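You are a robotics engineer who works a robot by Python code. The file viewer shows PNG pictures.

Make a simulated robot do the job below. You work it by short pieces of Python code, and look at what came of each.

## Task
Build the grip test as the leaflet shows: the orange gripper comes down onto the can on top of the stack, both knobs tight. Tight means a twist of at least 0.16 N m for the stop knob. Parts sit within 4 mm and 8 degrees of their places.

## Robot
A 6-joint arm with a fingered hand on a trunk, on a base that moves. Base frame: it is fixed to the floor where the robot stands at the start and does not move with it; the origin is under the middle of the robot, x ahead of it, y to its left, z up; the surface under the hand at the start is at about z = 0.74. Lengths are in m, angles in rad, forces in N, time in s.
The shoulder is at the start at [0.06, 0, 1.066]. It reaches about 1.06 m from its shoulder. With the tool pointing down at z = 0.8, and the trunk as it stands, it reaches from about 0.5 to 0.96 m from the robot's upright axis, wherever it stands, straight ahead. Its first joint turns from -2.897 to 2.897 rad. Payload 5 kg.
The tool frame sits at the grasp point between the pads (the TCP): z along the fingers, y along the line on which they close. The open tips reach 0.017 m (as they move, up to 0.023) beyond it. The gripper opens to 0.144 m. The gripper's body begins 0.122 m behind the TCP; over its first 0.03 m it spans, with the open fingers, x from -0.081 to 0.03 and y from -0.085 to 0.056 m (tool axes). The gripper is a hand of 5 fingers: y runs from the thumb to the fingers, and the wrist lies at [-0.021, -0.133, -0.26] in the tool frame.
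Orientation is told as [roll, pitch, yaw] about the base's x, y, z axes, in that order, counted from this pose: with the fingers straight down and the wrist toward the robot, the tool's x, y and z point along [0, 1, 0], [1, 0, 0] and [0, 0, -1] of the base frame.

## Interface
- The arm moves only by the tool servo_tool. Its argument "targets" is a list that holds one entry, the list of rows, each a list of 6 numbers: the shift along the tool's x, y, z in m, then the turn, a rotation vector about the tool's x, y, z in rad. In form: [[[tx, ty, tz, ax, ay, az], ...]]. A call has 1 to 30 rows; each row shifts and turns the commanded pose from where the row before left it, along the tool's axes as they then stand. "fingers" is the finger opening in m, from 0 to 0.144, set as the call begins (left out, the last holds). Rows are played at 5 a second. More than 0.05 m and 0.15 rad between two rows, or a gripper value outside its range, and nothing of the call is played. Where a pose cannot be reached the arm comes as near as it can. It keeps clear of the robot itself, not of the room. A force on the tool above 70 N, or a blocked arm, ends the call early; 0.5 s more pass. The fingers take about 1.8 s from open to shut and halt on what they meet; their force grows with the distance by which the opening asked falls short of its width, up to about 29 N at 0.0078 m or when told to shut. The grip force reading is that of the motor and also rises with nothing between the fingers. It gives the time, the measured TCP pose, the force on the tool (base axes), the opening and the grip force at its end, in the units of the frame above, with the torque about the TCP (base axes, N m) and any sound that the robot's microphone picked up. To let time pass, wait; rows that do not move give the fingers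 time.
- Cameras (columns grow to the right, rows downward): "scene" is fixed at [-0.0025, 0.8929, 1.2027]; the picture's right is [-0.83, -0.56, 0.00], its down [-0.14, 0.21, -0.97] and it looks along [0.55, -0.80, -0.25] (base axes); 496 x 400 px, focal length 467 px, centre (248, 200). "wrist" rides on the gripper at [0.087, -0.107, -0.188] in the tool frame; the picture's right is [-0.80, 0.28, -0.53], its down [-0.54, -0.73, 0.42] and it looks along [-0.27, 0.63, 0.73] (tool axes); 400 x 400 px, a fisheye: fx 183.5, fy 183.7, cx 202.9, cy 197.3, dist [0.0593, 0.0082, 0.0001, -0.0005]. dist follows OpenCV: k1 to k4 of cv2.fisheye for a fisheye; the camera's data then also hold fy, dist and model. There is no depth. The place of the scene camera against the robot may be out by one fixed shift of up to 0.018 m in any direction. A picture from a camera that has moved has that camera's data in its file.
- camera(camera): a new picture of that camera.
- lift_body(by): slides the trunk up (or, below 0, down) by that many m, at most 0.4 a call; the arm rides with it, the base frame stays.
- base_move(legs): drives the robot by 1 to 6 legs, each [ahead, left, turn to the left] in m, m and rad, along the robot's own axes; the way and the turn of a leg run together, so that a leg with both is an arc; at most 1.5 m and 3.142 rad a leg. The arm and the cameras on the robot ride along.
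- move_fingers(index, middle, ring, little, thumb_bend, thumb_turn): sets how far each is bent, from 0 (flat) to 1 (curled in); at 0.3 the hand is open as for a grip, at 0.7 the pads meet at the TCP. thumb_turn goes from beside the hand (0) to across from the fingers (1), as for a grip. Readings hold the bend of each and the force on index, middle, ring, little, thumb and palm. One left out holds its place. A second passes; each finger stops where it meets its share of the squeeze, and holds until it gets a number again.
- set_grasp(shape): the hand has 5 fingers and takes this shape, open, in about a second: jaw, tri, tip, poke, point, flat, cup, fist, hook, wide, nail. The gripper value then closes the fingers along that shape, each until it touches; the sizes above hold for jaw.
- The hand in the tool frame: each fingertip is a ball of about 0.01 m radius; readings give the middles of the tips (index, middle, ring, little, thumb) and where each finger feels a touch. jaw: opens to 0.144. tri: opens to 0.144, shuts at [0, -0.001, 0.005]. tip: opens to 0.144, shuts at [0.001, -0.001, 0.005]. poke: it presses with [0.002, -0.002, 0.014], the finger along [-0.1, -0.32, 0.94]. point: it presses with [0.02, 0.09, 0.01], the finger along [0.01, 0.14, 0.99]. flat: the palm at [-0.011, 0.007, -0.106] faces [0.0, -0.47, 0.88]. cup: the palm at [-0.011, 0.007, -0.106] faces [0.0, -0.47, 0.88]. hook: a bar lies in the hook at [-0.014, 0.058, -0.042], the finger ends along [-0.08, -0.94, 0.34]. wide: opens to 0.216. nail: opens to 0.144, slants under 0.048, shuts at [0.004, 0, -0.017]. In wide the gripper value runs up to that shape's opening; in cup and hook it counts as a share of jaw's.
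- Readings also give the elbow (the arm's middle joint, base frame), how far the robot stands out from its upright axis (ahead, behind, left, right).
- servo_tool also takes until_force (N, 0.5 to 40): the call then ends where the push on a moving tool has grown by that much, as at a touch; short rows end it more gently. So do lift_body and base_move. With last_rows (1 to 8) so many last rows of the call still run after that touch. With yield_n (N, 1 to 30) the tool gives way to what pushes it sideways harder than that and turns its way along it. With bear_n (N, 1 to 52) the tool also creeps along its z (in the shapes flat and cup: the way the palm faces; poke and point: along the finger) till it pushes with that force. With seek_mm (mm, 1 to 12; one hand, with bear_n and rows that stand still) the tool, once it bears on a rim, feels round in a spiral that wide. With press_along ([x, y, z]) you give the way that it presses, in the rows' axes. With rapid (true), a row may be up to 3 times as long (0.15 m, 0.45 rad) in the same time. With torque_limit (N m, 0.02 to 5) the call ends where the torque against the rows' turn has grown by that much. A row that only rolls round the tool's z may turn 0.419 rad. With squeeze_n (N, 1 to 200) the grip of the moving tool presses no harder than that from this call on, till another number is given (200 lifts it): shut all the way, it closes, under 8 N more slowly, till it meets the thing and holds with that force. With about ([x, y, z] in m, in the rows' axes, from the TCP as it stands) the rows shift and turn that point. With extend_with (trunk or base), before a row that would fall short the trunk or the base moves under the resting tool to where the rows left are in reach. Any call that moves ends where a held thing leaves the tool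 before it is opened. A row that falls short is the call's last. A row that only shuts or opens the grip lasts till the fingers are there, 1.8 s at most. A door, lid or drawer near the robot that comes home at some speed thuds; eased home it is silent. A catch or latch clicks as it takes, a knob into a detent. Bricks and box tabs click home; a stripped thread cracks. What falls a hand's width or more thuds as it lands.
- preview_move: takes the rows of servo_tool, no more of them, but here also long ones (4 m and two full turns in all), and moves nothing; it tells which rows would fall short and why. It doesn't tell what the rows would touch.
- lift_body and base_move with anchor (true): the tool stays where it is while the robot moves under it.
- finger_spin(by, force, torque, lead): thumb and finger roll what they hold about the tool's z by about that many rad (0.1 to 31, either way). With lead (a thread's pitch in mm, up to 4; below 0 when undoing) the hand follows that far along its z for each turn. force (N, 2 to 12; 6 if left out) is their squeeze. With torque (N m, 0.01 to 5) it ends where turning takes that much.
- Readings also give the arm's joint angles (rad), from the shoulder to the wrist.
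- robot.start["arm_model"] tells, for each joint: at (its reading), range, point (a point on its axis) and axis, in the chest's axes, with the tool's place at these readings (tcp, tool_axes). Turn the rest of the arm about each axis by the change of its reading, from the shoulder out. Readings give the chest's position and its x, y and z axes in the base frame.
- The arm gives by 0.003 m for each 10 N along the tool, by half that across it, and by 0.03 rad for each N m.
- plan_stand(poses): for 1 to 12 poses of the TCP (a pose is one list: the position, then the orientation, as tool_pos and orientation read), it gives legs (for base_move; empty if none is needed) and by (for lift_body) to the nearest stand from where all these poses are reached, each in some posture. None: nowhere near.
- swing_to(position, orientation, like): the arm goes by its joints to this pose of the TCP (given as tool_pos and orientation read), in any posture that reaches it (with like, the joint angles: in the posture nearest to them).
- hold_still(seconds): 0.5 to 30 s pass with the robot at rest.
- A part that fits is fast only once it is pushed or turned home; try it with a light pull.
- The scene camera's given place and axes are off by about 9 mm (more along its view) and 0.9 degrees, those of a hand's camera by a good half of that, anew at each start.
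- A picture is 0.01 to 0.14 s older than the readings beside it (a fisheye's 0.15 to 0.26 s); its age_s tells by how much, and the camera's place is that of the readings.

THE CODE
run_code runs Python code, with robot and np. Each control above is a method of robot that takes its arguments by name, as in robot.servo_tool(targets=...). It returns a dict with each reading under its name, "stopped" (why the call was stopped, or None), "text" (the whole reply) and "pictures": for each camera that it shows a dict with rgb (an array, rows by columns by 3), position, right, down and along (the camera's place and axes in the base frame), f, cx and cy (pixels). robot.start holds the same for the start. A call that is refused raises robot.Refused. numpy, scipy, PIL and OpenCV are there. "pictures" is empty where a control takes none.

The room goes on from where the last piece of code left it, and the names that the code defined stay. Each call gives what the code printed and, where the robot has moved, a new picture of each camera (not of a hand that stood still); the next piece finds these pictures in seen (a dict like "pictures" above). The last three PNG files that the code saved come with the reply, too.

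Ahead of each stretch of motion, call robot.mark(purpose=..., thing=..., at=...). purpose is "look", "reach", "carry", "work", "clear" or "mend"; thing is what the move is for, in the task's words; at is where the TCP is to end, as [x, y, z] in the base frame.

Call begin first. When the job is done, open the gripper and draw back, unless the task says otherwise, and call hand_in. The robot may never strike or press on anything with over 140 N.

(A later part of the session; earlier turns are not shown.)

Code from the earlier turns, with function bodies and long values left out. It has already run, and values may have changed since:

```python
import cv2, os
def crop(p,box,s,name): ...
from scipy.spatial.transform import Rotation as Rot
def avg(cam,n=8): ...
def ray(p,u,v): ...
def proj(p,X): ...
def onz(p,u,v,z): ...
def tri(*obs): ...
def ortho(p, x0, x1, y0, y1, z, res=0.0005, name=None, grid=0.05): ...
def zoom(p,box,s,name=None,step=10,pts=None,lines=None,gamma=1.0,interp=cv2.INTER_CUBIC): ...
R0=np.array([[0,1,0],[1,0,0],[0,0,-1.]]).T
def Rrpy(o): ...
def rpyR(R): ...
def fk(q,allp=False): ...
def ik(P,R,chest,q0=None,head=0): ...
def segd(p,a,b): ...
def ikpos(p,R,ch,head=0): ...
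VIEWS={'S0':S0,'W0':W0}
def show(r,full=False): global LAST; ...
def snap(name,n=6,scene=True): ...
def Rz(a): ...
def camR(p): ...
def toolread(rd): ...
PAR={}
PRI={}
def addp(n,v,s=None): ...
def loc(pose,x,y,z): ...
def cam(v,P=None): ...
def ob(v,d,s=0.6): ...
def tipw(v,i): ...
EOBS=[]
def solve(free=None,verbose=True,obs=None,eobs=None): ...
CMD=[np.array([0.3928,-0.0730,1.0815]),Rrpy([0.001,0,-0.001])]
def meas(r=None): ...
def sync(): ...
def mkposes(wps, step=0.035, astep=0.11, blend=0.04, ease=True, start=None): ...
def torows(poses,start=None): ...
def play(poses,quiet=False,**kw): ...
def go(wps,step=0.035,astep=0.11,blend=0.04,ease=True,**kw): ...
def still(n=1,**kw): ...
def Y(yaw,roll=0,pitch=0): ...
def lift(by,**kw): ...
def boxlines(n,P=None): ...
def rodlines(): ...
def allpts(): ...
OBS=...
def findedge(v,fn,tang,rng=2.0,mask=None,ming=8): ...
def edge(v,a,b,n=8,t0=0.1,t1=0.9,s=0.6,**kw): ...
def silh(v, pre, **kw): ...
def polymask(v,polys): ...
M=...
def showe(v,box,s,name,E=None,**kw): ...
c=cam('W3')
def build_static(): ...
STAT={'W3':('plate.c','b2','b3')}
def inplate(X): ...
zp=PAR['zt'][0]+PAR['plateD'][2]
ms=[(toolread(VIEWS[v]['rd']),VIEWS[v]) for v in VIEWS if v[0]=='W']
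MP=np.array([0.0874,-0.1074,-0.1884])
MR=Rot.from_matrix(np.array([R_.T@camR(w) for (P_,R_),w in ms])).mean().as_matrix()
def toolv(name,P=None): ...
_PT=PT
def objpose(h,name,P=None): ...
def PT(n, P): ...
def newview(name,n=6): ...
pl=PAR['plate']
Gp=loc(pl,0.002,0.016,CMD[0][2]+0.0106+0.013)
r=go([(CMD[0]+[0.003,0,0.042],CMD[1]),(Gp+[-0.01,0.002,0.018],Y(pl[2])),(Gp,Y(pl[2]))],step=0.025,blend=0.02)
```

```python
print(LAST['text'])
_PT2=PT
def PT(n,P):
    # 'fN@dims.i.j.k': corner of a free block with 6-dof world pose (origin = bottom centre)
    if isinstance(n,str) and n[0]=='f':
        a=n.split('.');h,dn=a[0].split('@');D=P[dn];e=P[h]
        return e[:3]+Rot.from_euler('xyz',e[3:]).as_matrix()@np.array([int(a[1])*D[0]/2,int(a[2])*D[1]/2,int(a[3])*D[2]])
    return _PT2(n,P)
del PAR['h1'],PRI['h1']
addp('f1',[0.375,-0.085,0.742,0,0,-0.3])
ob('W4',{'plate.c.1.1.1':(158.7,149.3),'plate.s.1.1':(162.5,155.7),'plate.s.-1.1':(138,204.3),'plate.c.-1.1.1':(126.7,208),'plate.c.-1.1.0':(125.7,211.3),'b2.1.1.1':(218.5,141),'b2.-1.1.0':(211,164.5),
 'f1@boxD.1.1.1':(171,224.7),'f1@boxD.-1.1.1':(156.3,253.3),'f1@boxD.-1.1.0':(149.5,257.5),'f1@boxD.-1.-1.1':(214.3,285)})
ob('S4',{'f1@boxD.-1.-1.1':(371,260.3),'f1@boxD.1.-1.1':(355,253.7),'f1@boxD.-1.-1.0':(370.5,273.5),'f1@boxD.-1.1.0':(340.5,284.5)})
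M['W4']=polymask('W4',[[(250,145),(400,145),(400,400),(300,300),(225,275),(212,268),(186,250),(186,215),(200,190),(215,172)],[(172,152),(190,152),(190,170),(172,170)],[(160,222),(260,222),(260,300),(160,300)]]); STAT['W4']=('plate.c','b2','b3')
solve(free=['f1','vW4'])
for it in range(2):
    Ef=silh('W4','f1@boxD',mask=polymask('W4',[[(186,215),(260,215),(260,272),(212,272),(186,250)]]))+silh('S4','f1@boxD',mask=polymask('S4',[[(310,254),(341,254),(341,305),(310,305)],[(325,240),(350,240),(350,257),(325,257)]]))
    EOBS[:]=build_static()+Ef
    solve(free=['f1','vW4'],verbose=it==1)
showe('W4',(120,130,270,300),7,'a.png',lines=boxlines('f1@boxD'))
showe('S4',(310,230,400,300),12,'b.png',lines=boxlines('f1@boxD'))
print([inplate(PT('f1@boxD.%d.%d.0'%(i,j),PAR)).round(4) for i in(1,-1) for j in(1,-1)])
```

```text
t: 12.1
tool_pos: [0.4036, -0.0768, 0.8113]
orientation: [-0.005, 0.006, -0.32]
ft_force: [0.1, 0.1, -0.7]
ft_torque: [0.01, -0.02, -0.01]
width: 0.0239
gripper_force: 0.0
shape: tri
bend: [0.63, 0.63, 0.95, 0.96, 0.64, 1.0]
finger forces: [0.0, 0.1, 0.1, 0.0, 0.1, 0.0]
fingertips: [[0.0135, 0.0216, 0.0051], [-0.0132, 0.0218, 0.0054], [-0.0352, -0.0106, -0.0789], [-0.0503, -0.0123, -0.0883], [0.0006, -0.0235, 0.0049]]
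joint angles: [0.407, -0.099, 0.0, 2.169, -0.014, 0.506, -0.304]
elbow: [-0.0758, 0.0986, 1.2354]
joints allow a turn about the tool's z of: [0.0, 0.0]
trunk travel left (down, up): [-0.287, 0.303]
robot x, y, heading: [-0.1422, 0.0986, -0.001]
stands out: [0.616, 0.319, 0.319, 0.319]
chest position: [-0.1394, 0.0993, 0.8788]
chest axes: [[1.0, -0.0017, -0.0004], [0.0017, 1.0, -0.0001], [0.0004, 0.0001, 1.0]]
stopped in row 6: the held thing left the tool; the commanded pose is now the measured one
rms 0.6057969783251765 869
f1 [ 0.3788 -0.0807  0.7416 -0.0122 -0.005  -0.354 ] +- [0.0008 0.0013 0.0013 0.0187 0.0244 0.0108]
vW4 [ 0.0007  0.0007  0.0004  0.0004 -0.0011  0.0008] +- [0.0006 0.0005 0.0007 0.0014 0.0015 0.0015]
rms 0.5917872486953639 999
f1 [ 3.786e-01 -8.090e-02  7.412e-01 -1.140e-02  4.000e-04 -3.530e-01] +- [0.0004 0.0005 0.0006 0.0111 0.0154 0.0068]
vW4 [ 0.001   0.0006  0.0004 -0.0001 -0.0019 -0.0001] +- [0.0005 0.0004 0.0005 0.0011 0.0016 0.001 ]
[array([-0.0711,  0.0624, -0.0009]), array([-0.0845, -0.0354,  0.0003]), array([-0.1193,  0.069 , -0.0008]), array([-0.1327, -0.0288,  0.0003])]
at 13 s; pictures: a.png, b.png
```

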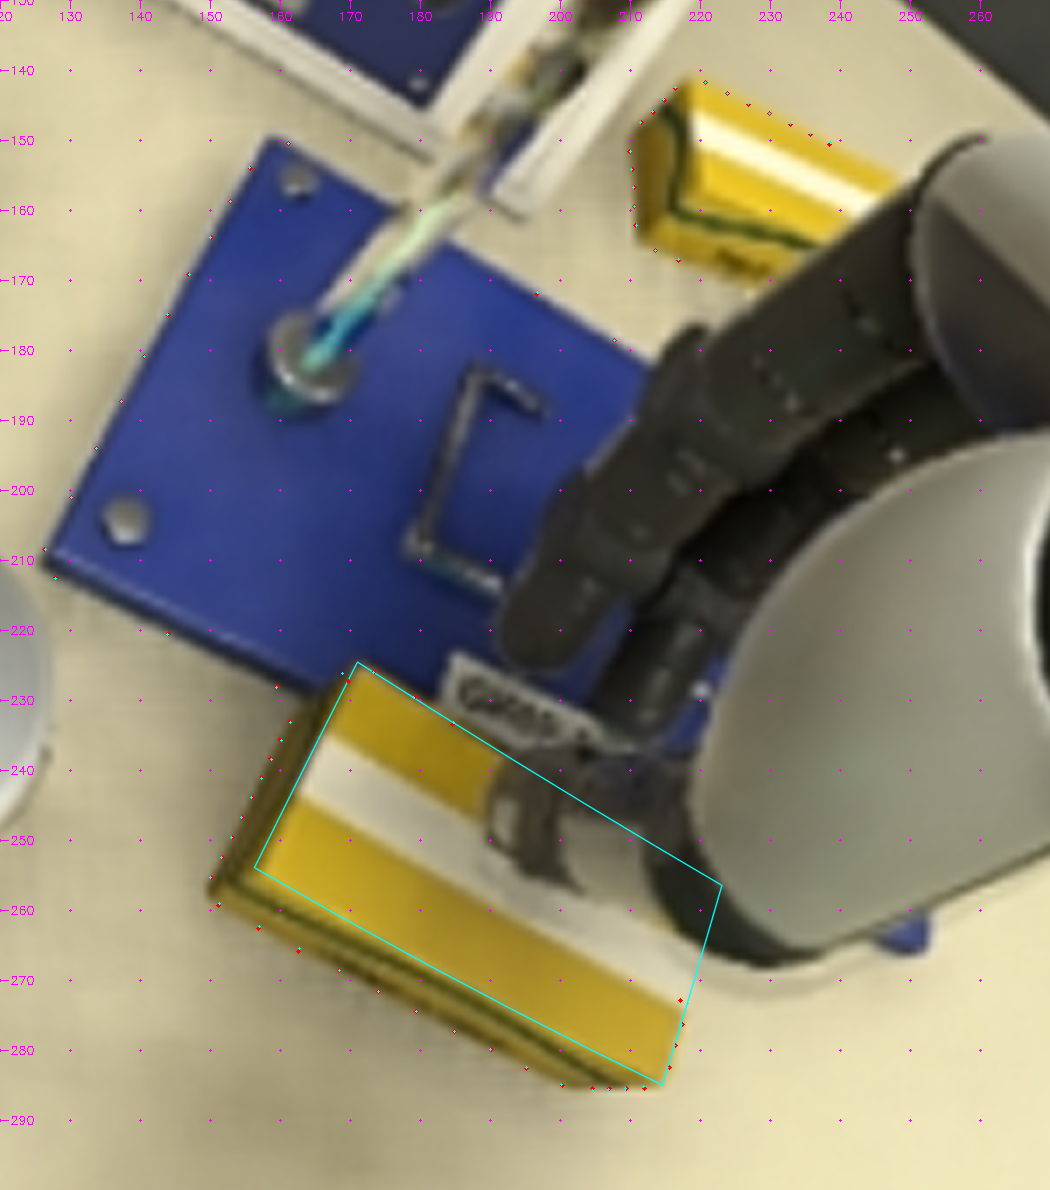

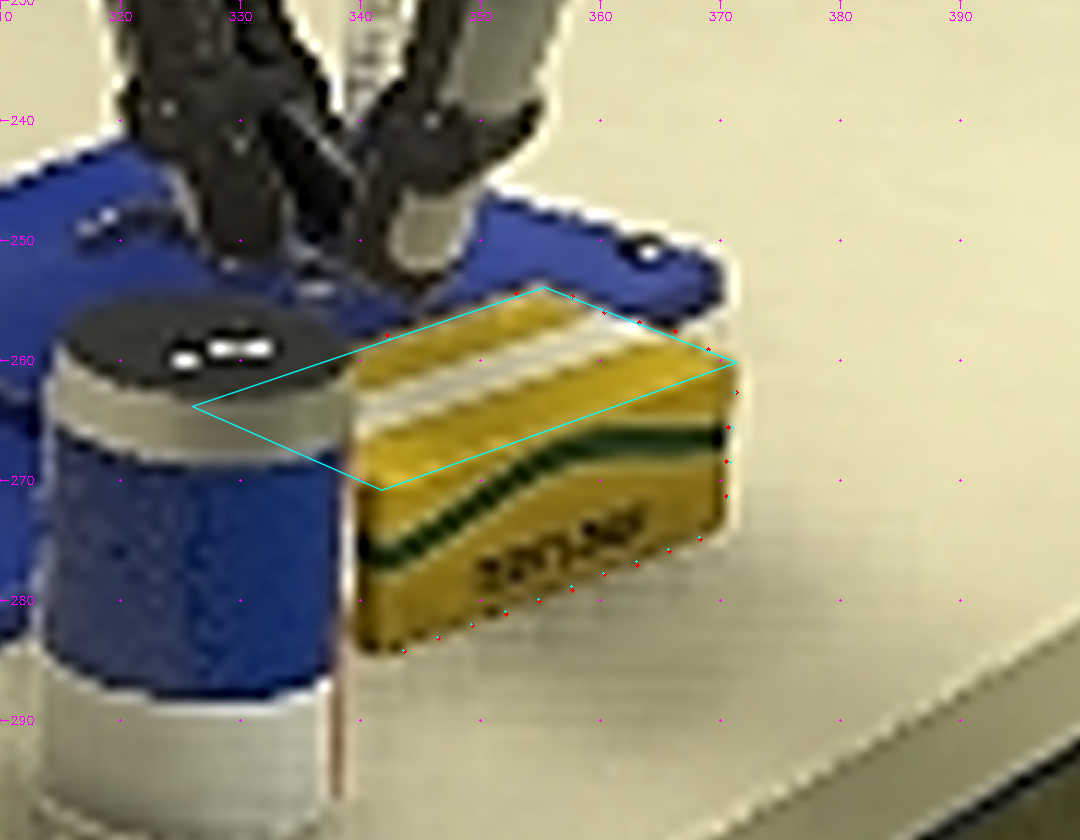

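```python
f=PAR['f1']; b=[f[0],f[1],f[5]]
G=loc(b,0,0.006,0.770)
robot.mark(purpose='mend',thing='first box',at=G.tolist())
r=go([(G+[0,0,0.04],Y(b[2])),(G+[0,0,0.04],Y(b[2]))],step=0.008,fingers=0.074,squeeze_n=22)
r=go([(G,Y(b[2]))],step=0.015)
r=still(1,fingers=0.0); print(r['fingertips'])
robot.mark(purpose='carry',thing='first box',at=[0.476,-0.113,0.780])
r=play(mkposes([(G+[0,0,0.035],Y(b[2]))],step=0.012)+[(G+[0,0,0.035],Y(b[2]))]*2); print(r['fingertips'])
newview('5')
```

```text
t 14.1 pos [0.38, -0.0736, 0.8112] ori [0.002, 0.0, -0.357] F [-0.5, -0.3, 0.5] T [0.0, 0.07, 0.0] w 0.0721 gf 0.1 stopped None
   q [0.417, -0.168, 0.0, 2.241, -0.031, 0.49, -0.257] chest [-0.1393, 0.0992, 0.8788] ff [0.0, 0.0, 0.0, 0.0, 0.1, 0.0]
   err mm [-0.7  1.7  1.2] rot [ 0.002 -0.001 -0.004] rows 4
   >> ["joints allow a turn about the tool's z of: [0.0, 0.0]"]
t 15.1 pos [0.381, -0.0742, 0.7694] ori [0.002, 0.002, -0.357] F [0.5, -0.9, 0.5] T [0.0, 0.0, 0.03] w 0.0723 gf 0.0 stopped None
   q [0.419, -0.108, 0.0, 2.292, 0.033, 0.367, -0.262] chest [-0.1392, 0.0992, 0.8789] ff [0.1, 0.6, 0.0, 0.1, 0.1, 0.0]
   err mm [ 0.3  1.1 -0.6] rot [ 0.003  0.001 -0.004] rows 4
   >> ['touch: [-, [-0.0181, 0.0452, 0.0171], -, -, -]', "joints allow a turn about the tool's z of: [0.0, 0.0]"]
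t 17.0 pos [0.3804, -0.0749, 0.7683] ori [0.004, 0.0, -0.357] F [-0.4, -0.4, -0.1] T [0.01, -0.06, -0.05] w 0.0456 gf 22.1 stopped None
   q [0.421, -0.108, 0.0, 2.295, 0.044, 0.361, -0.271] chest [-0.1392, 0.0992, 0.8788] ff [11.2, 9.9, 0.0, 0.0, 19.5, 0.0]
   err mm [-0.3  0.4 -1.7] rot [ 0.004 -0.001 -0.004] rows 1
   >> ['mean force: [0.13, -0.08, 0.46]', 'touch: [[0.0127, 0.0257, 0.0076], [-0.0129, 0.0256, 0.0055], -, -, [0.0003, -0.025, 0.0035]]', "joints allow a turn about the tool's z of: [0.0, 0.0]"]
[[0.0125, 0.0329, 0.0052], [-0.0132, 0.034, 0.0046], [-0.0351, -0.0103, -0.0859], [-0.051, -0.0105, -0.0951], [-0.0003, -0.0335, 0.0039]]
t 18.4 pos [0.3794, -0.0741, 0.8037] ori [0.002, 0.002, -0.357] F [-0.1, -0.3, -0.8] T [0.05, 0.0, 0.0] w 0.045 gf 21.8 stopped None
   q [0.421, -0.157, 0.0, 2.248, -0.019, 0.473, -0.262] chest [-0.1392, 0.0992, 0.8788] ff [10.1, 9.9, 0.1, 0.0, 20.0, 0.0]
   err mm [-1.3  1.2 -1.3] rot [ 0.003  0.001 -0.004] rows 6
   >> ['mean force: [0.24, 0.52, -1.45]', 'touch: [[0.0119, 0.0243, 0.0051], [-0.012, 0.0249, 0.0056], -, -, [-0.0008, -0.0251, 0.0042]]', "joints allow a turn about the tool's z of: [0.0, 0.0]"]
[[0.0129, 0.0318, 0.0052], [-0.0115, 0.033, 0.0051], [-0.0351, -0.0066, -0.092], [-0.053, -0.0073, -0.099], [-0.0003, -0.0335, 0.0039]]
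wrist noise 4.7914060362178095
scene noise 0.4069900873655914
at 18 s; pictures: scene, wrist
```

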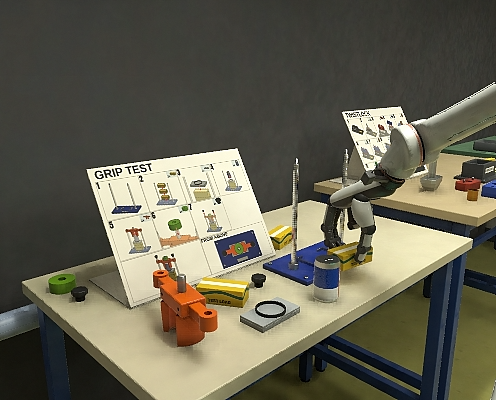

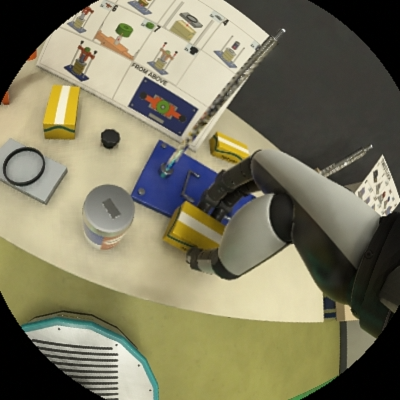

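```python
HM=[(250,145),(400,145),(400,400),(300,300),(205,292),(183,272),(183,247),(214,246),(222,222),(196,205),(205,185),(222,165)]
CANM=lambda v:[cv2.convexHull(proj(cam(v),np.array([[PAR['can'][0]+0.031*np.cos(a),PAR['can'][1]+0.031*np.sin(a),z] for a in np.arange(0,6.3,0.4) for z in(0.74,0.83)])).astype(np.int32))[:,0]]
def RODM(v,r=0.009):
    out=[]
    for s in(1,-1):
        t=PT('plate.rod.%d'%s,PAR); zs=np.linspace(0.752,t[2]+0.004,8)
        for z0,z1 in zip(zs[:-1],zs[1:]):
            out.append(cv2.convexHull(proj(cam(v),np.array([[t[0]+r*np.cos(a),t[1]+r*np.sin(a),z] for a in np.arange(0,6.3,0.8) for z in(z0,z1)])).round().astype(np.int32))[:,0])
    return out
def BLKM(v,pre,grow=3):
    pts=proj(cam(v),np.array([PT('%s.%d.%d.%d'%(pre,i,j,k),PAR) for i in(1,-1) for j in(1,-1) for k in(0,1)]))
    pts=np.concatenate([pts+d for d in([grow,0],[-grow,0],[0,grow],[0,-grow])])
    return [cv2.convexHull(pts.round().astype(np.int32))[:,0]]
addp('h1',[-0.006,0.0,0.028,0,0,0],np.r_[0.003,0.001,0.003,0.08,0.08,0.03])
zoom(cam('W5'),(150,180,250,280),10,'a.png',lines=boxlines('h1@5@boxD'),pts=[PT('h1@5@boxD.-1.1.0',PAR),PT('h1@5@boxD.1.1.0',PAR)])
zoom(cam('S5'),(310,220,400,290),12,'b.png',lines=boxlines('h1@5@boxD'),pts=[PT('h1@5@boxD.-1.1.0',PAR),PT('h1@5@boxD.-1.-1.0',PAR)])
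```

```text
at 18 s; pictures: a.png, b.png
```

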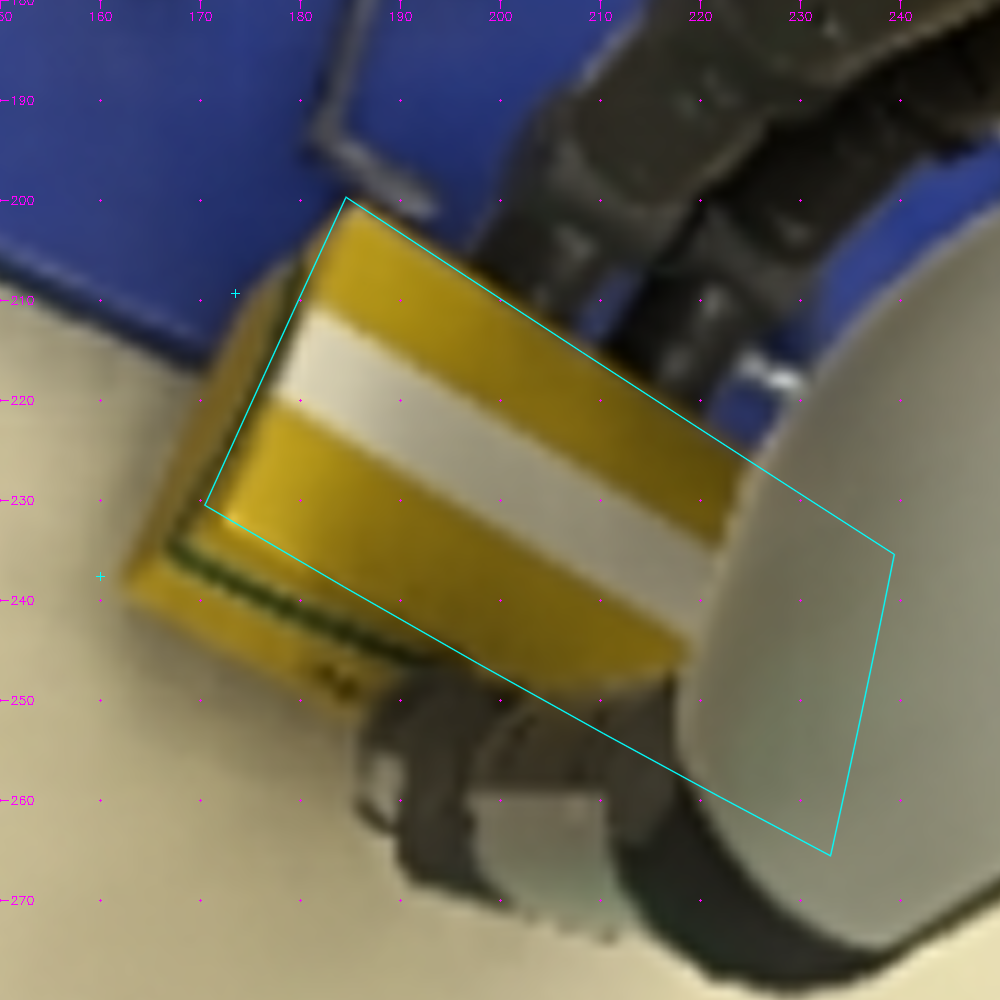

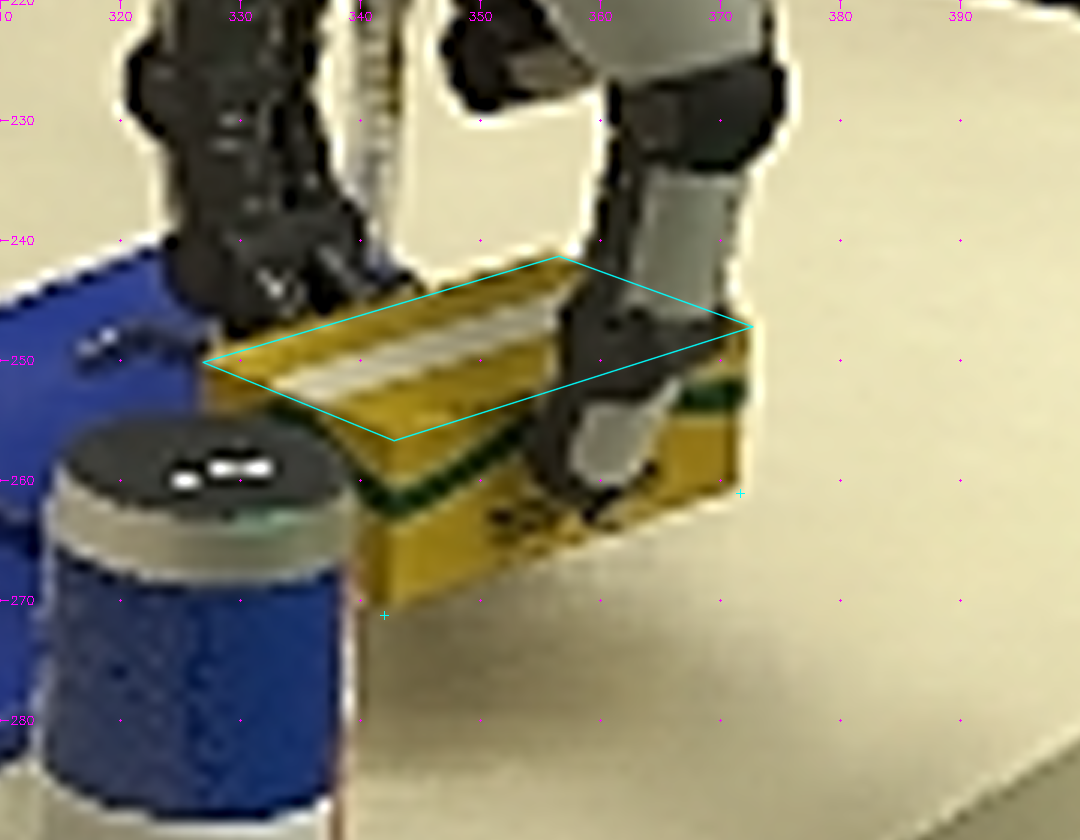

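```python
def static_edges(v,pres,extra=[]):
    m=polymask(v,[HM]+CANM(v)+RODM(v)+extra); E=[]
    for pre in pres: E+=silh(v,pre,mask=m)
    return E
def fitheld(h,name,dn='boxD',pres=('plate.c','b2','b3'),extraW=[],extraS=[],hand=None,show_=True):
    pre='%s@%s@%s'%(h,name,dn); W='W'+name; S='S'+name
    for it in range(3):
        E=static_edges(W,pres,BLKM(W,pre)+extraW)
        E+=silh(W,pre,mask=polymask(W,[hand or HM]),rng=2.5 if it==0 else 1.5)
        Pt,Rt=toolv(name)
        fm=[cv2.convexHull(proj(cam(S),np.array([Pt+Rt@(np.array(VIEWS[W]['rd']['fingertips'][i])+[a,b_,c_]) for a in(-.014,.014) for b_ in(-.014,.014) for c_ in(-0.06,.013)])).round().astype(np.int32))[:,0] for i in(0,1,4)]
        E+=silh(S,pre,mask=polymask(S,CANM(S)+RODM(S)+fm+extraS),rng=1.5)
        solve(free=[h,'v'+W],obs=[o for o in OBS if o[0] in(W,S)],eobs=E,verbose=it==2)
    if show_:
        u=proj(cam(W),Pt); showe(W,(int(u[0])-90,int(u[1])-95,int(u[0])+50,int(u[1])+45),7,'a.png',E,step=0,lines=boxlines(pre))
        u=proj(cam(S),Pt); showe(S,(int(u[0])-50,int(u[1])-35,int(u[0])+50,int(u[1])+45),10,'b.png',E,step=0)
    return E
E5=fitheld('h1','5')
def place_pose(h,X,yaw,level=True):
    # tool pose that puts the held block's bottom centre at X with the given yaw
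    e=PAR[h]; Rot_obj=Rot.from_rotvec(e[3:]).as_matrix()@R0.T
    R=Rz(yaw)@Rot_obj.T
    return np.array(X)-R@e[:3],R
zp=PAR['zt'][0]+PAR['plateD'][2]
Pp,Rp=place_pose('h1',loc(PAR['plate'],0,0,zp+0.012),PAR['plate'][2]); print(Pp,rpyR(Rp))
```

```text
rms 0.5121925416086689 128
h1 [-0.0072  0.0001  0.0267 -0.0124  0.0121 -0.0229] +- [0.0004 0.0006 0.0012 0.0455 0.0183 0.0137]
vW5 [ 0.0009  0.0001  0.0004  0.002  -0.0011 -0.0016] +- [0.0005 0.0005 0.0005 0.0012 0.0014 0.0012]
[ 0.47654883 -0.11198744  0.79064503] [-0.01221892  0.01224521 -0.23994126]
at 18 s; pictures: a.png, b.png
```

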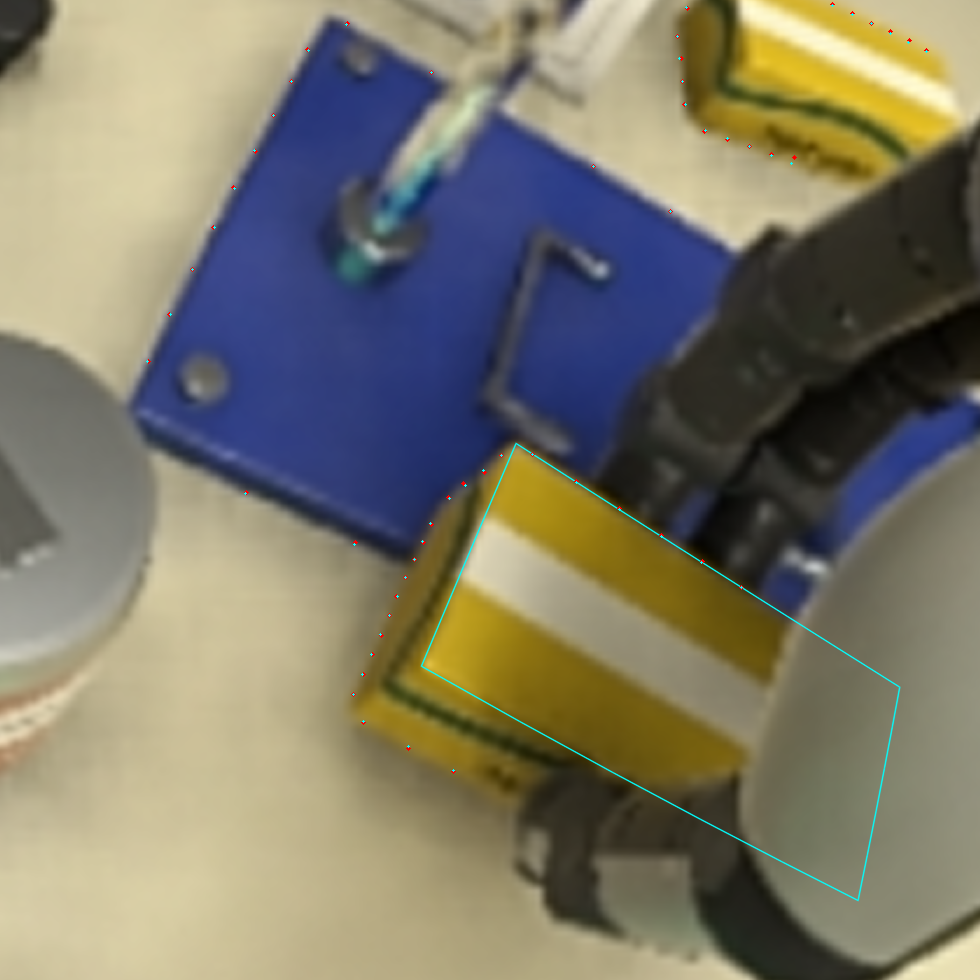

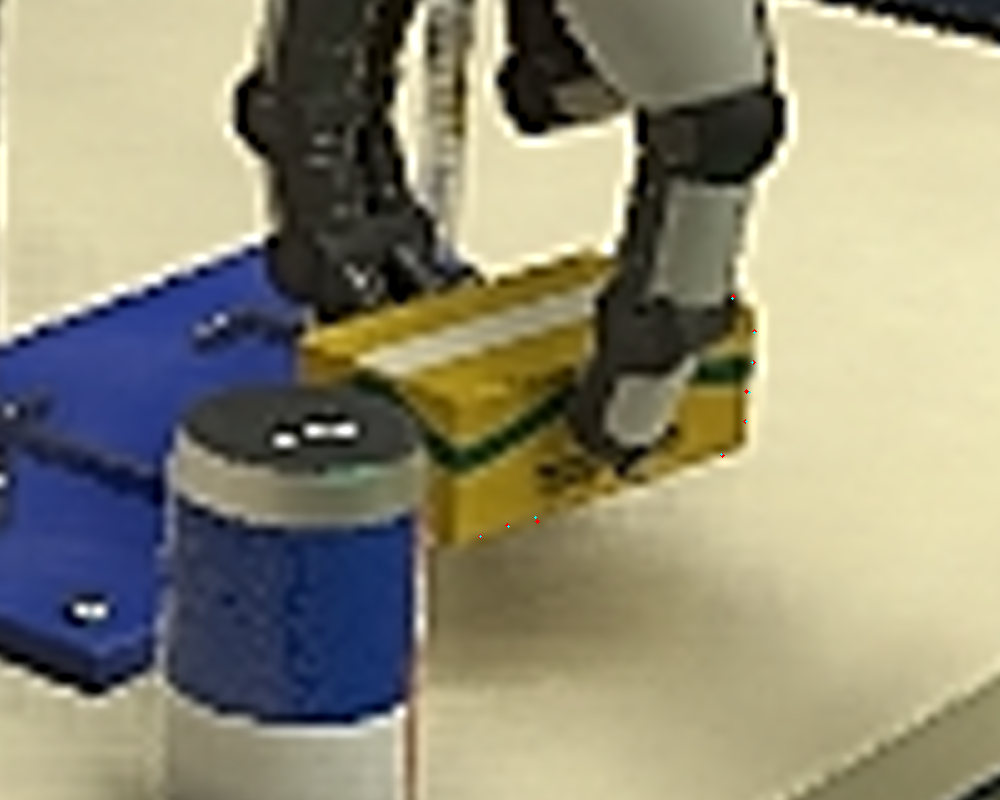

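```python
Rp=Y(PAR['plate'][2]-0.02)
r=go([(np.r_[Pp[:2]-[0.01,-0.002],0.803],Rp),(Pp,Rp)],step=0.022,blend=0.015); print(r['fingertips'])
newview('6')
E6=fitheld('h1','6')
def report(h,name):
    o,R=objpose(h,name); print('held at',(inplate(o)*1000).round(1),'rpy rel plate',Rot.from_matrix(Rz(-PAR['plate'][2])@R).as_euler('xyz').round(3)); return o,R
report('h1','6')
```

```text
t 20.6 pos [0.4766, -0.1108, 0.79] ori [0.001, -0.003, -0.243] F [0.1, -0.3, -0.6] T [0.02, 0.0, 0.02] w 0.0449 gf 21.6 stopped None
   q [0.442, 0.145, 0.0, 1.953, 0.183, 0.485, -0.565] chest [-0.1388, 0.099, 0.8788] ff [10.0, 9.8, 0.0, 0.0, 20.0, 0.0]
   err mm [ 0.1  1.2 -0.6] rot [ 0.    -0.003 -0.006] rows 6
   >> ['touch: [[0.0119, 0.0248, 0.0049], [-0.0115, 0.0252, 0.0051], -, -, [0.0005, -0.0246, 0.004]]', "joints allow a turn about the tool's z of: [0.0, 0.0]"]
[[0.0129, 0.0318, 0.0052], [-0.0115, 0.033, 0.0051], [-0.0351, -0.0066, -0.092], [-0.053, -0.0073, -0.099], [-0.0003, -0.0335, 0.0039]]
wrist noise 4.931090157509508
scene noise 0.4084433803763441
rms 0.5709760782156681 120
h1 [-0.0045 -0.0008  0.0269  0.0236 -0.0165  0.0058] +- [0.0004 0.0008 0.001  0.0405 0.0219 0.0143]
vW6 [ 0.0001  0.0001 -0.0003  0.0006 -0.0002  0.0015] +- [0.0003 0.0004 0.0003 0.0011 0.0013 0.0009]
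held at [-0.4  4.7 20.6] rpy rel plate [-0.013  0.02  -0.03 ]
at 21 s; pictures: scene, wrist, a.png, b.png
```

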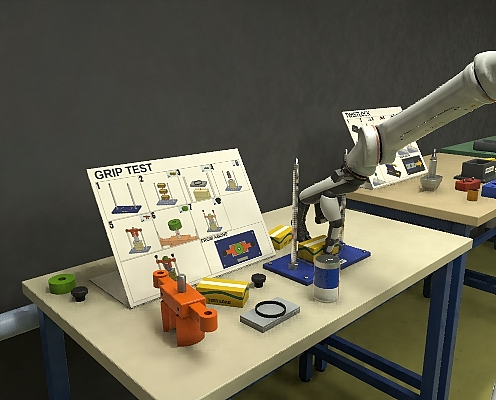

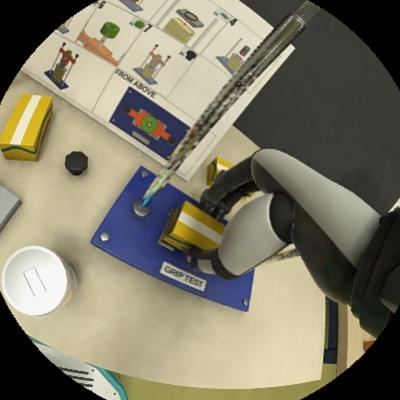

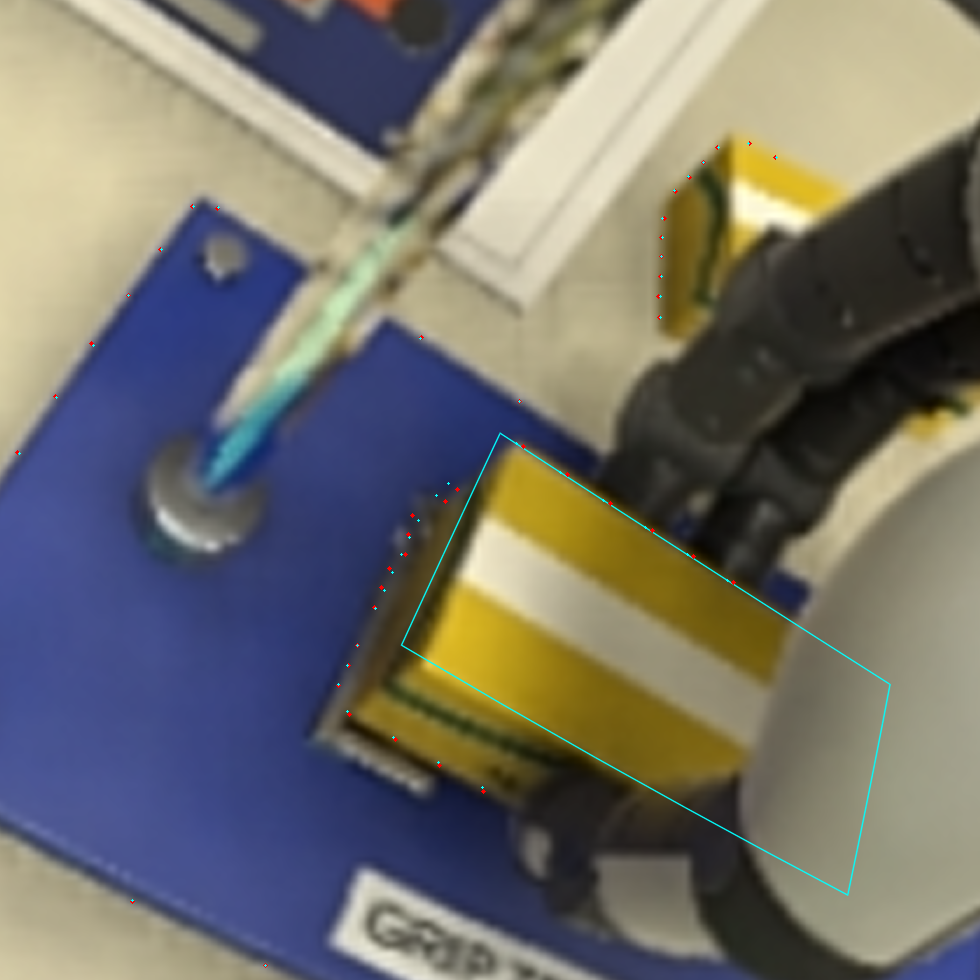

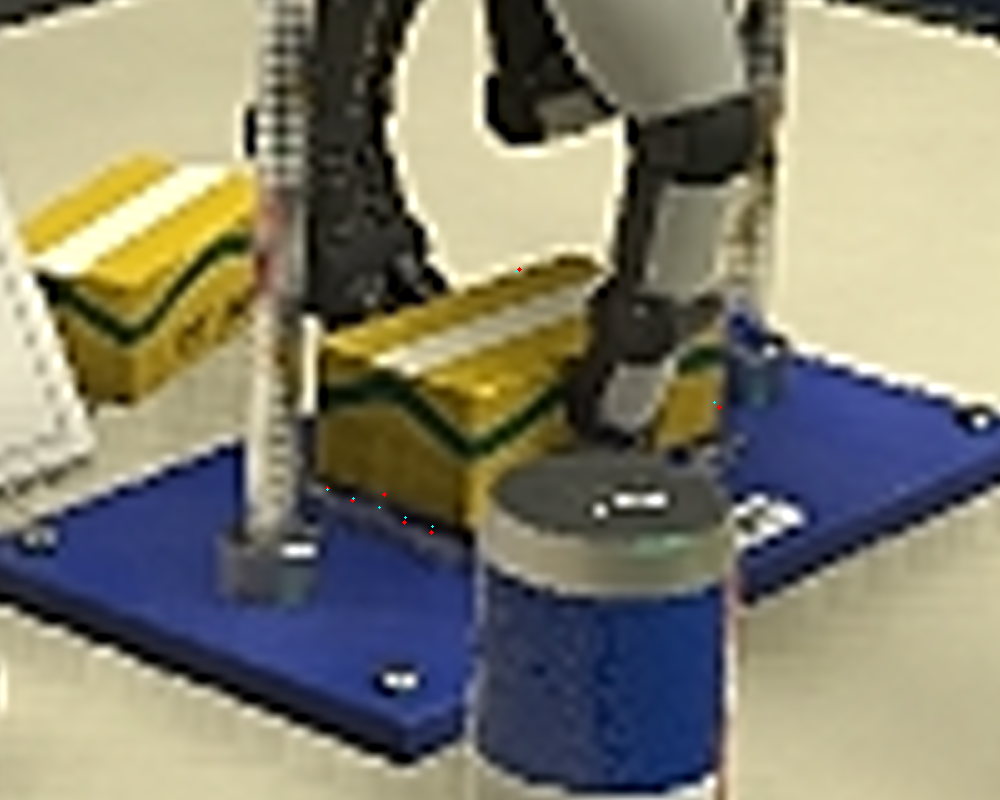

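```python
PAR['h1']=np.array([-0.0072,0.0001,0.0267,-0.0124,0.0121,-0.0229])
def topedges(v,pre,mask,rng=1.5):
    N=lambda i,j:'%s.%d.%d.1'%(pre,i,j); E=[]
    for a,b in(((1,1),(-1,1)),((1,1),(1,-1))): E+=edge(v,N(*a),N(*b),n=14,t0=0.05,t1=0.95,mask=mask,rng=rng,s=0.5)
    return E
m6=polymask('W6',[HM])
E=E5+topedges('W5','h1@5@boxD',m6)+topedges('W6','h1@6@boxD',m6)+static_edges('W6',('plate.c','b2','b3'),BLKM('W6','h1@6@boxD'))
solve(free=['h1','vW5','vW6'],obs=[],eobs=E)
o,R=report('h1','6')
c=cam('W6'); pl=PAR['plate']
br=[[loc(pl,sx*0.0285,sy*0.03,zp+0.004),loc(pl,sx*0.0285,sy*0.0538,zp+0.004),loc(pl,0,sy*0.0538,zp+0.004)] for sx in(1,-1) for sy in(1,-1)]
showe('W6',(85,155,265,320),7,'a.png',E,step=0,lines=boxlines('h1@6@boxD')+br+boxlines('plate'))
print(toolv('6')[0],CMD[0])
```

```text
rms 0.43889399112147565 257
h1 [-0.0074 -0.0001  0.0273  0.031   0.0018 -0.0173] +- [0.0004 0.0006 0.0009 0.0348 0.0067 0.008 ]
vW5 [ 0.0008  0.0001  0.0003  0.002  -0.0014 -0.0017] +- [0.0005 0.0005 0.0005 0.0012 0.0014 0.0012]
vW6 [ 0.0002  0.0001 -0.0003  0.0005 -0.0001  0.0016] +- [0.0003 0.0004 0.0004 0.0011 0.0013 0.0009]
held at [ 0.3  1.9 20.2] rpy rel plate [ 0.005  0.028 -0.006]
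[ 0.47689985 -0.11039314  0.78892769] [ 0.47654883 -0.11198744  0.79064503]
at 21 s; pictures: a.png
```

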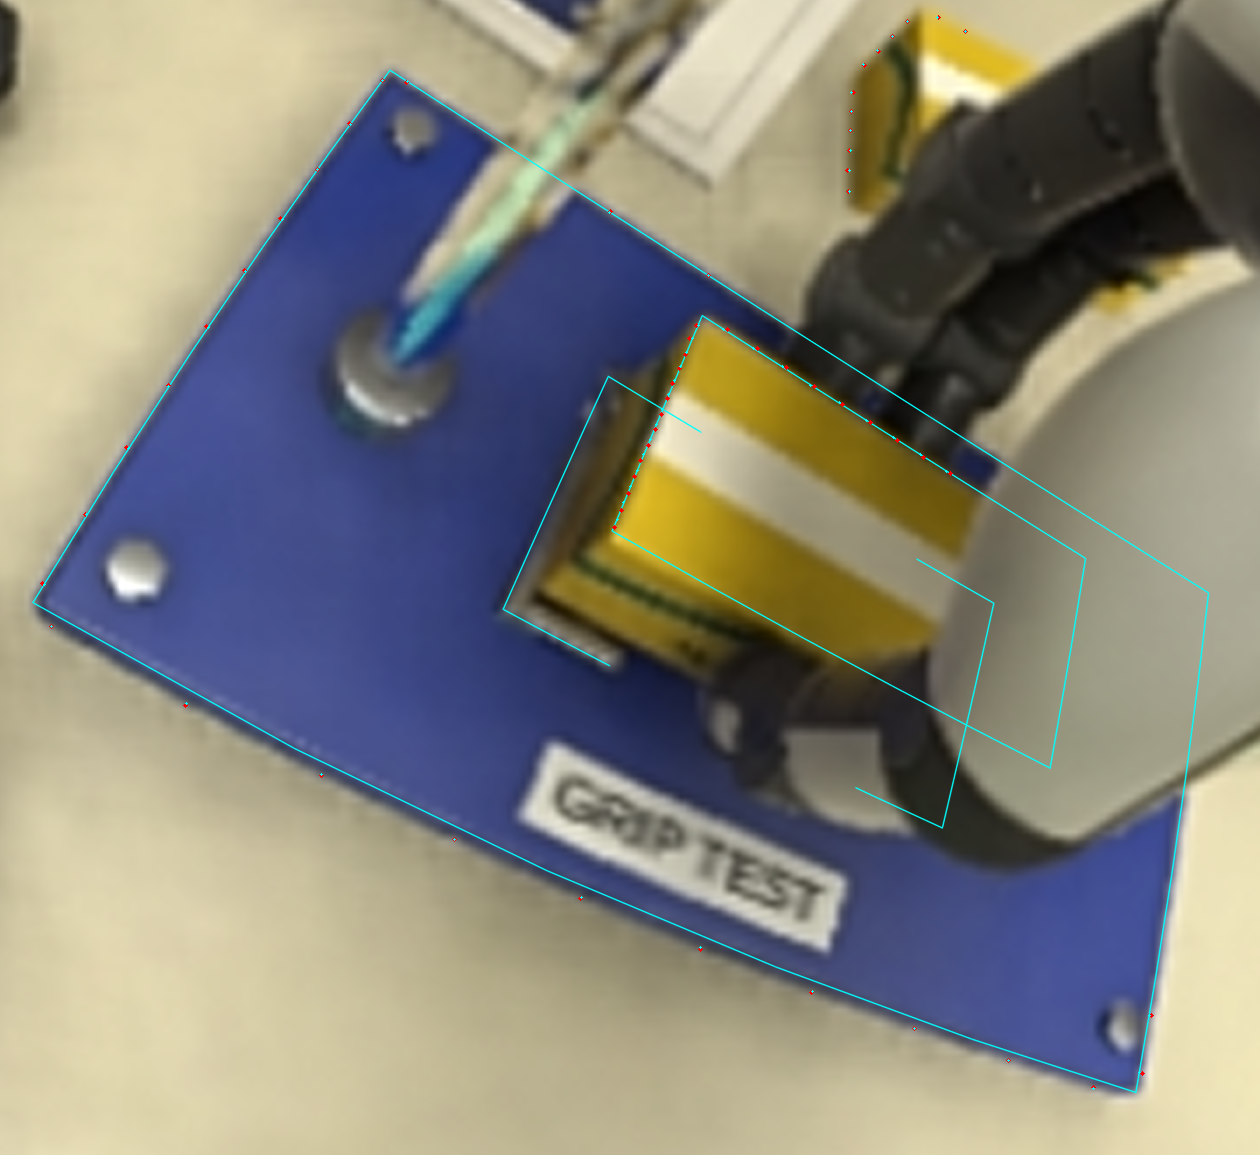

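```python
def plv(x,y,z=0): return Rz(PAR['plate'][2])@np.array([x,y,z])
P1=CMD[0]+plv(-0.0003,-0.0019,-0.002); R1=Rz(0.005)@CMD[1]
r=play([(P1,R1)]+[(P1+[0,0,-0.003*i],R1) for i in range(1,5)],until_force=3)
newview('7',4)
report('h1','7')
```

```text
t 21.7 pos [0.4745, -0.1131, 0.7873] ori [0.001, -0.001, -0.243] F [0.6, 0.3, 0.4] T [0.0, 0.03, -0.02] w 0.0449 gf 21.9 stopped stopped in row 3: the force on the tool changed by as much as was asked; the commanded pose now lies on the row's line, as far along as the tool got
   q [0.443, 0.145, 0.0, 1.958, 0.188, 0.483, -0.571] chest [-0.1389, 0.099, 0.8788] ff [10.1, 10.2, 0.0, 0.0, 20.3, 0.0]
   err mm [-1.3  0.7 10.7] rot [ 0.001 -0.001 -0.011] rows 5
   >> ['touch: [[0.0117, 0.0246, 0.0041], [-0.0118, 0.0248, 0.0055], -, -, [0.0003, -0.0254, 0.005]]', "joints allow a turn about the tool's z of: [0.0, 0.0]", "stopped in row 3: the force on the tool changed by as much as was asked; the commanded pose now lies on the row's line, as far along as the tool got"]
wrist noise 2.0519988625663106
scene noise 0.4080603158602151
held at [-1.8 -1.1 18. ] rpy rel plate [ 0.003  0.03  -0.006]
at 22 s; pictures: scene, wrist
```

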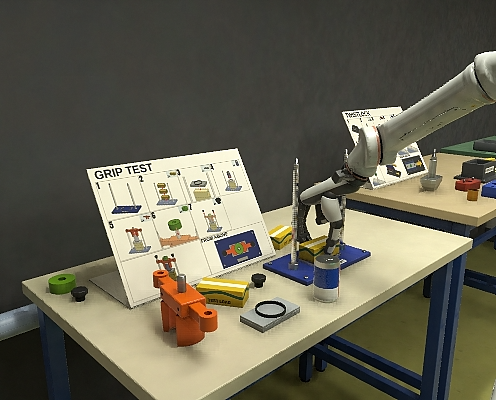

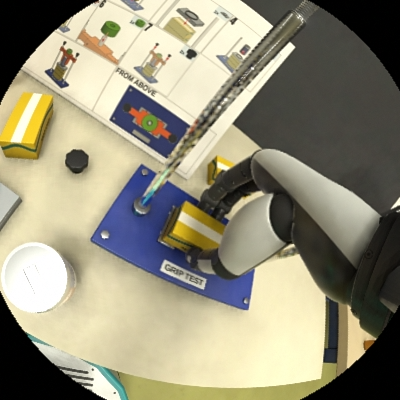

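```python
def refit(h,name,pres=('plate.c','b2','b3'),free_h=False,extra=[]):
    W='W'+name; pre='%s@%s@boxD'%(h,name)
    for it in range(2):
        E=static_edges(W,pres,BLKM(W,pre)+extra)+topedges(W,pre,polymask(W,[HM]))
        solve(free=['v'+W]+([h] if free_h else []),obs=[],eobs=E,verbose=it==1)
    return E
E=refit('h1','7'); report('h1','7')
zoom(cam('W7'),(145,190,215,265),14,'a.png',gamma=0.7,step=5)
zoom(cam('W5'),(170,160,215,210),20,'b.png',gamma=0.6,step=5)
zoom(cam('S0'),(290,238,345,272),22,'c.png',gamma=0.6,step=5)
```

```text
rms 0.46773628040985593 111
vW7 [ 0.0004  0.0012  0.0006  0.0027 -0.0007  0.0001] +- [0.0003 0.0005 0.0004 0.0015 0.0013 0.0009]
held at [-1.7  0.8 18.4] rpy rel plate [ 0.006  0.029 -0.006]
at 22 s; pictures: a.png, b.png, c.png
```

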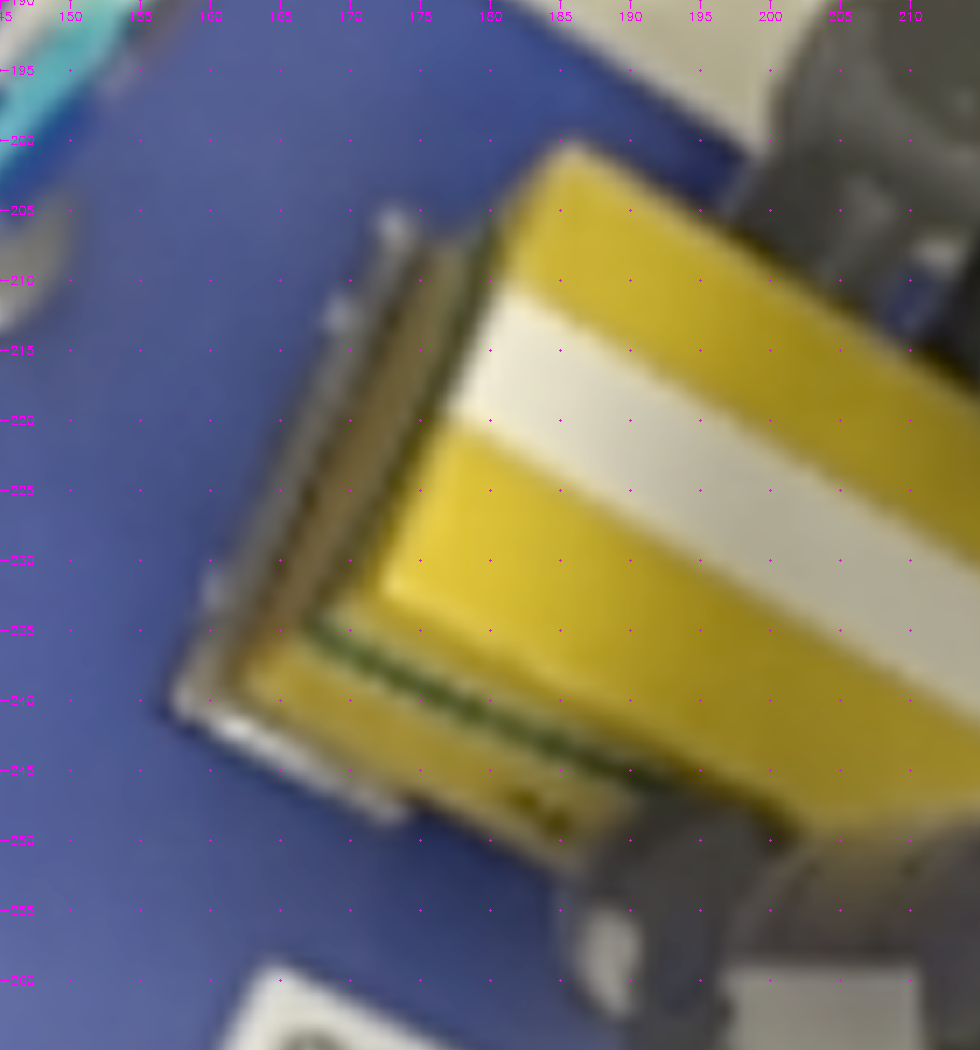

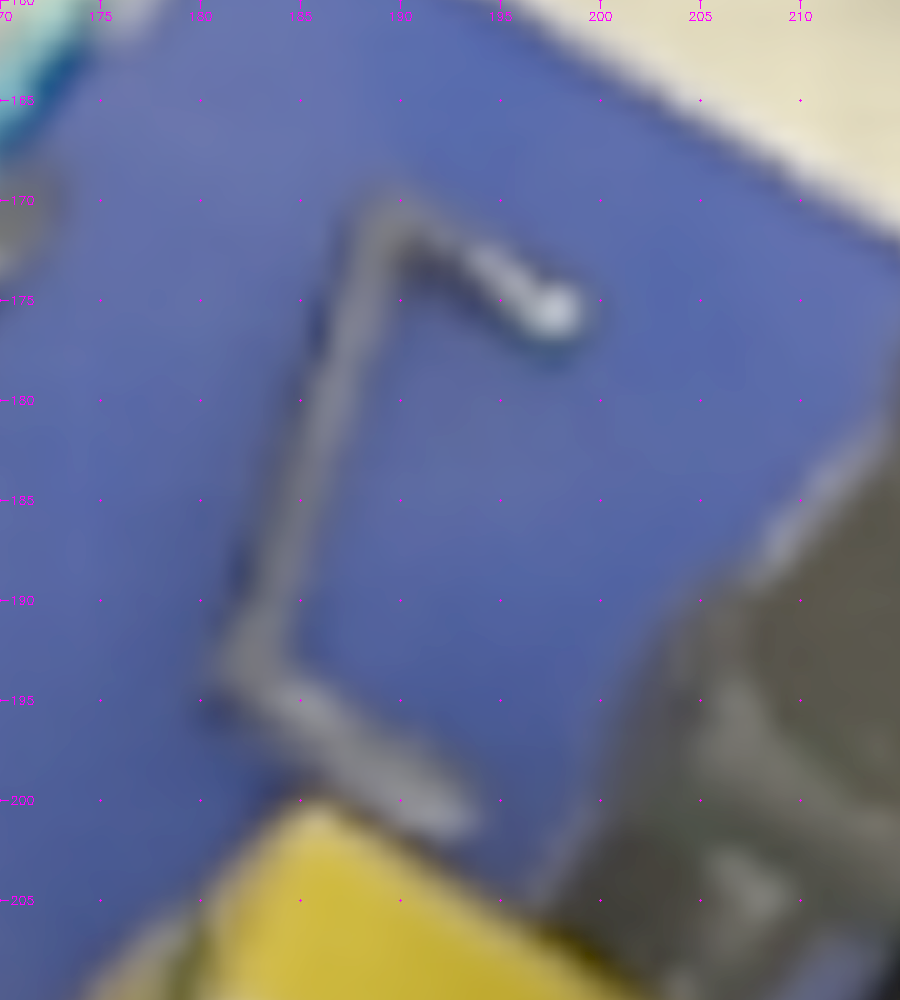

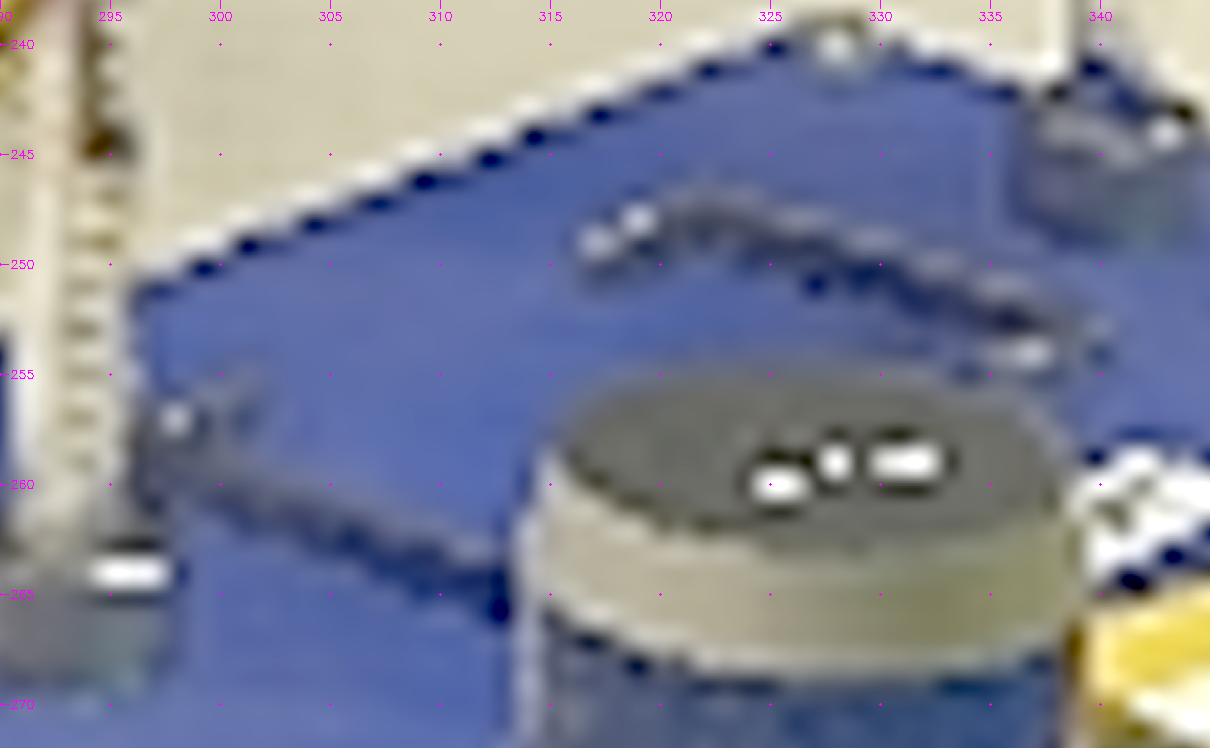

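```python
addp('br',[0.028,0.053,0.006,0,0],np.r_[0.003,0.003,0.003,0.001,0.001])
BR=lambda i,j:(lambda P:loc(P['plate'],i*P['br'][0]+P['br'][3],j*P['br'][1]+P['br'][4],P['zt'][0]+P['plateD'][2]+P['br'][2]))
ob_=[('W0',BR(1,1),(106.5,251.3)),('W0',BR(-1,1),(92.5,266.7)),('W0',BR(-1,-1),(123.7,293.7)),('W0',BR(1,-1),(136.5,277)),('W5',BR(1,1),(189.2,170.8)),('W5',BR(-1,1),(182.3,193.3)),('W7',BR(-1,1),(158.8,239.5)),('W7',BR(1,1),(173.2,206.3)),
('W4',BR(1,1),(188.5,183)),('W4',BR(-1,1),(179.5,207.5)),('W2',BR(1,1),(180.3,177.3)),('W2',BR(-1,1),(174.7,197.3)),('S0',BR(1,-1),(322,247.3)),('S0',BR(1,1),(296.8,257.5))]
solve(free=['br'],obs=[(a,b,np.array(c,float),0.5) for a,b,c in ob_],eobs=[])
print([(inplate(PT('h1@7@boxD.%d.%d.0'%(i,j),PAR))*1000).round(1) for i in(1,-1) for j in(1,-1)])
```

```text
rms 0.6691211643147761 33
br [0.0276 0.0526 0.0066 0.0003 0.0001] +- [0.0004 0.0005 0.0008 0.0005 0.0005]
[array([23., 50., 18.]), array([ 22.3, -48.7,  17.4]), array([-25.7,  50.3,  19.4]), array([-26.3, -48.4,  18.8])]
at 22 s; pictures: none, as the robot has not moved
```

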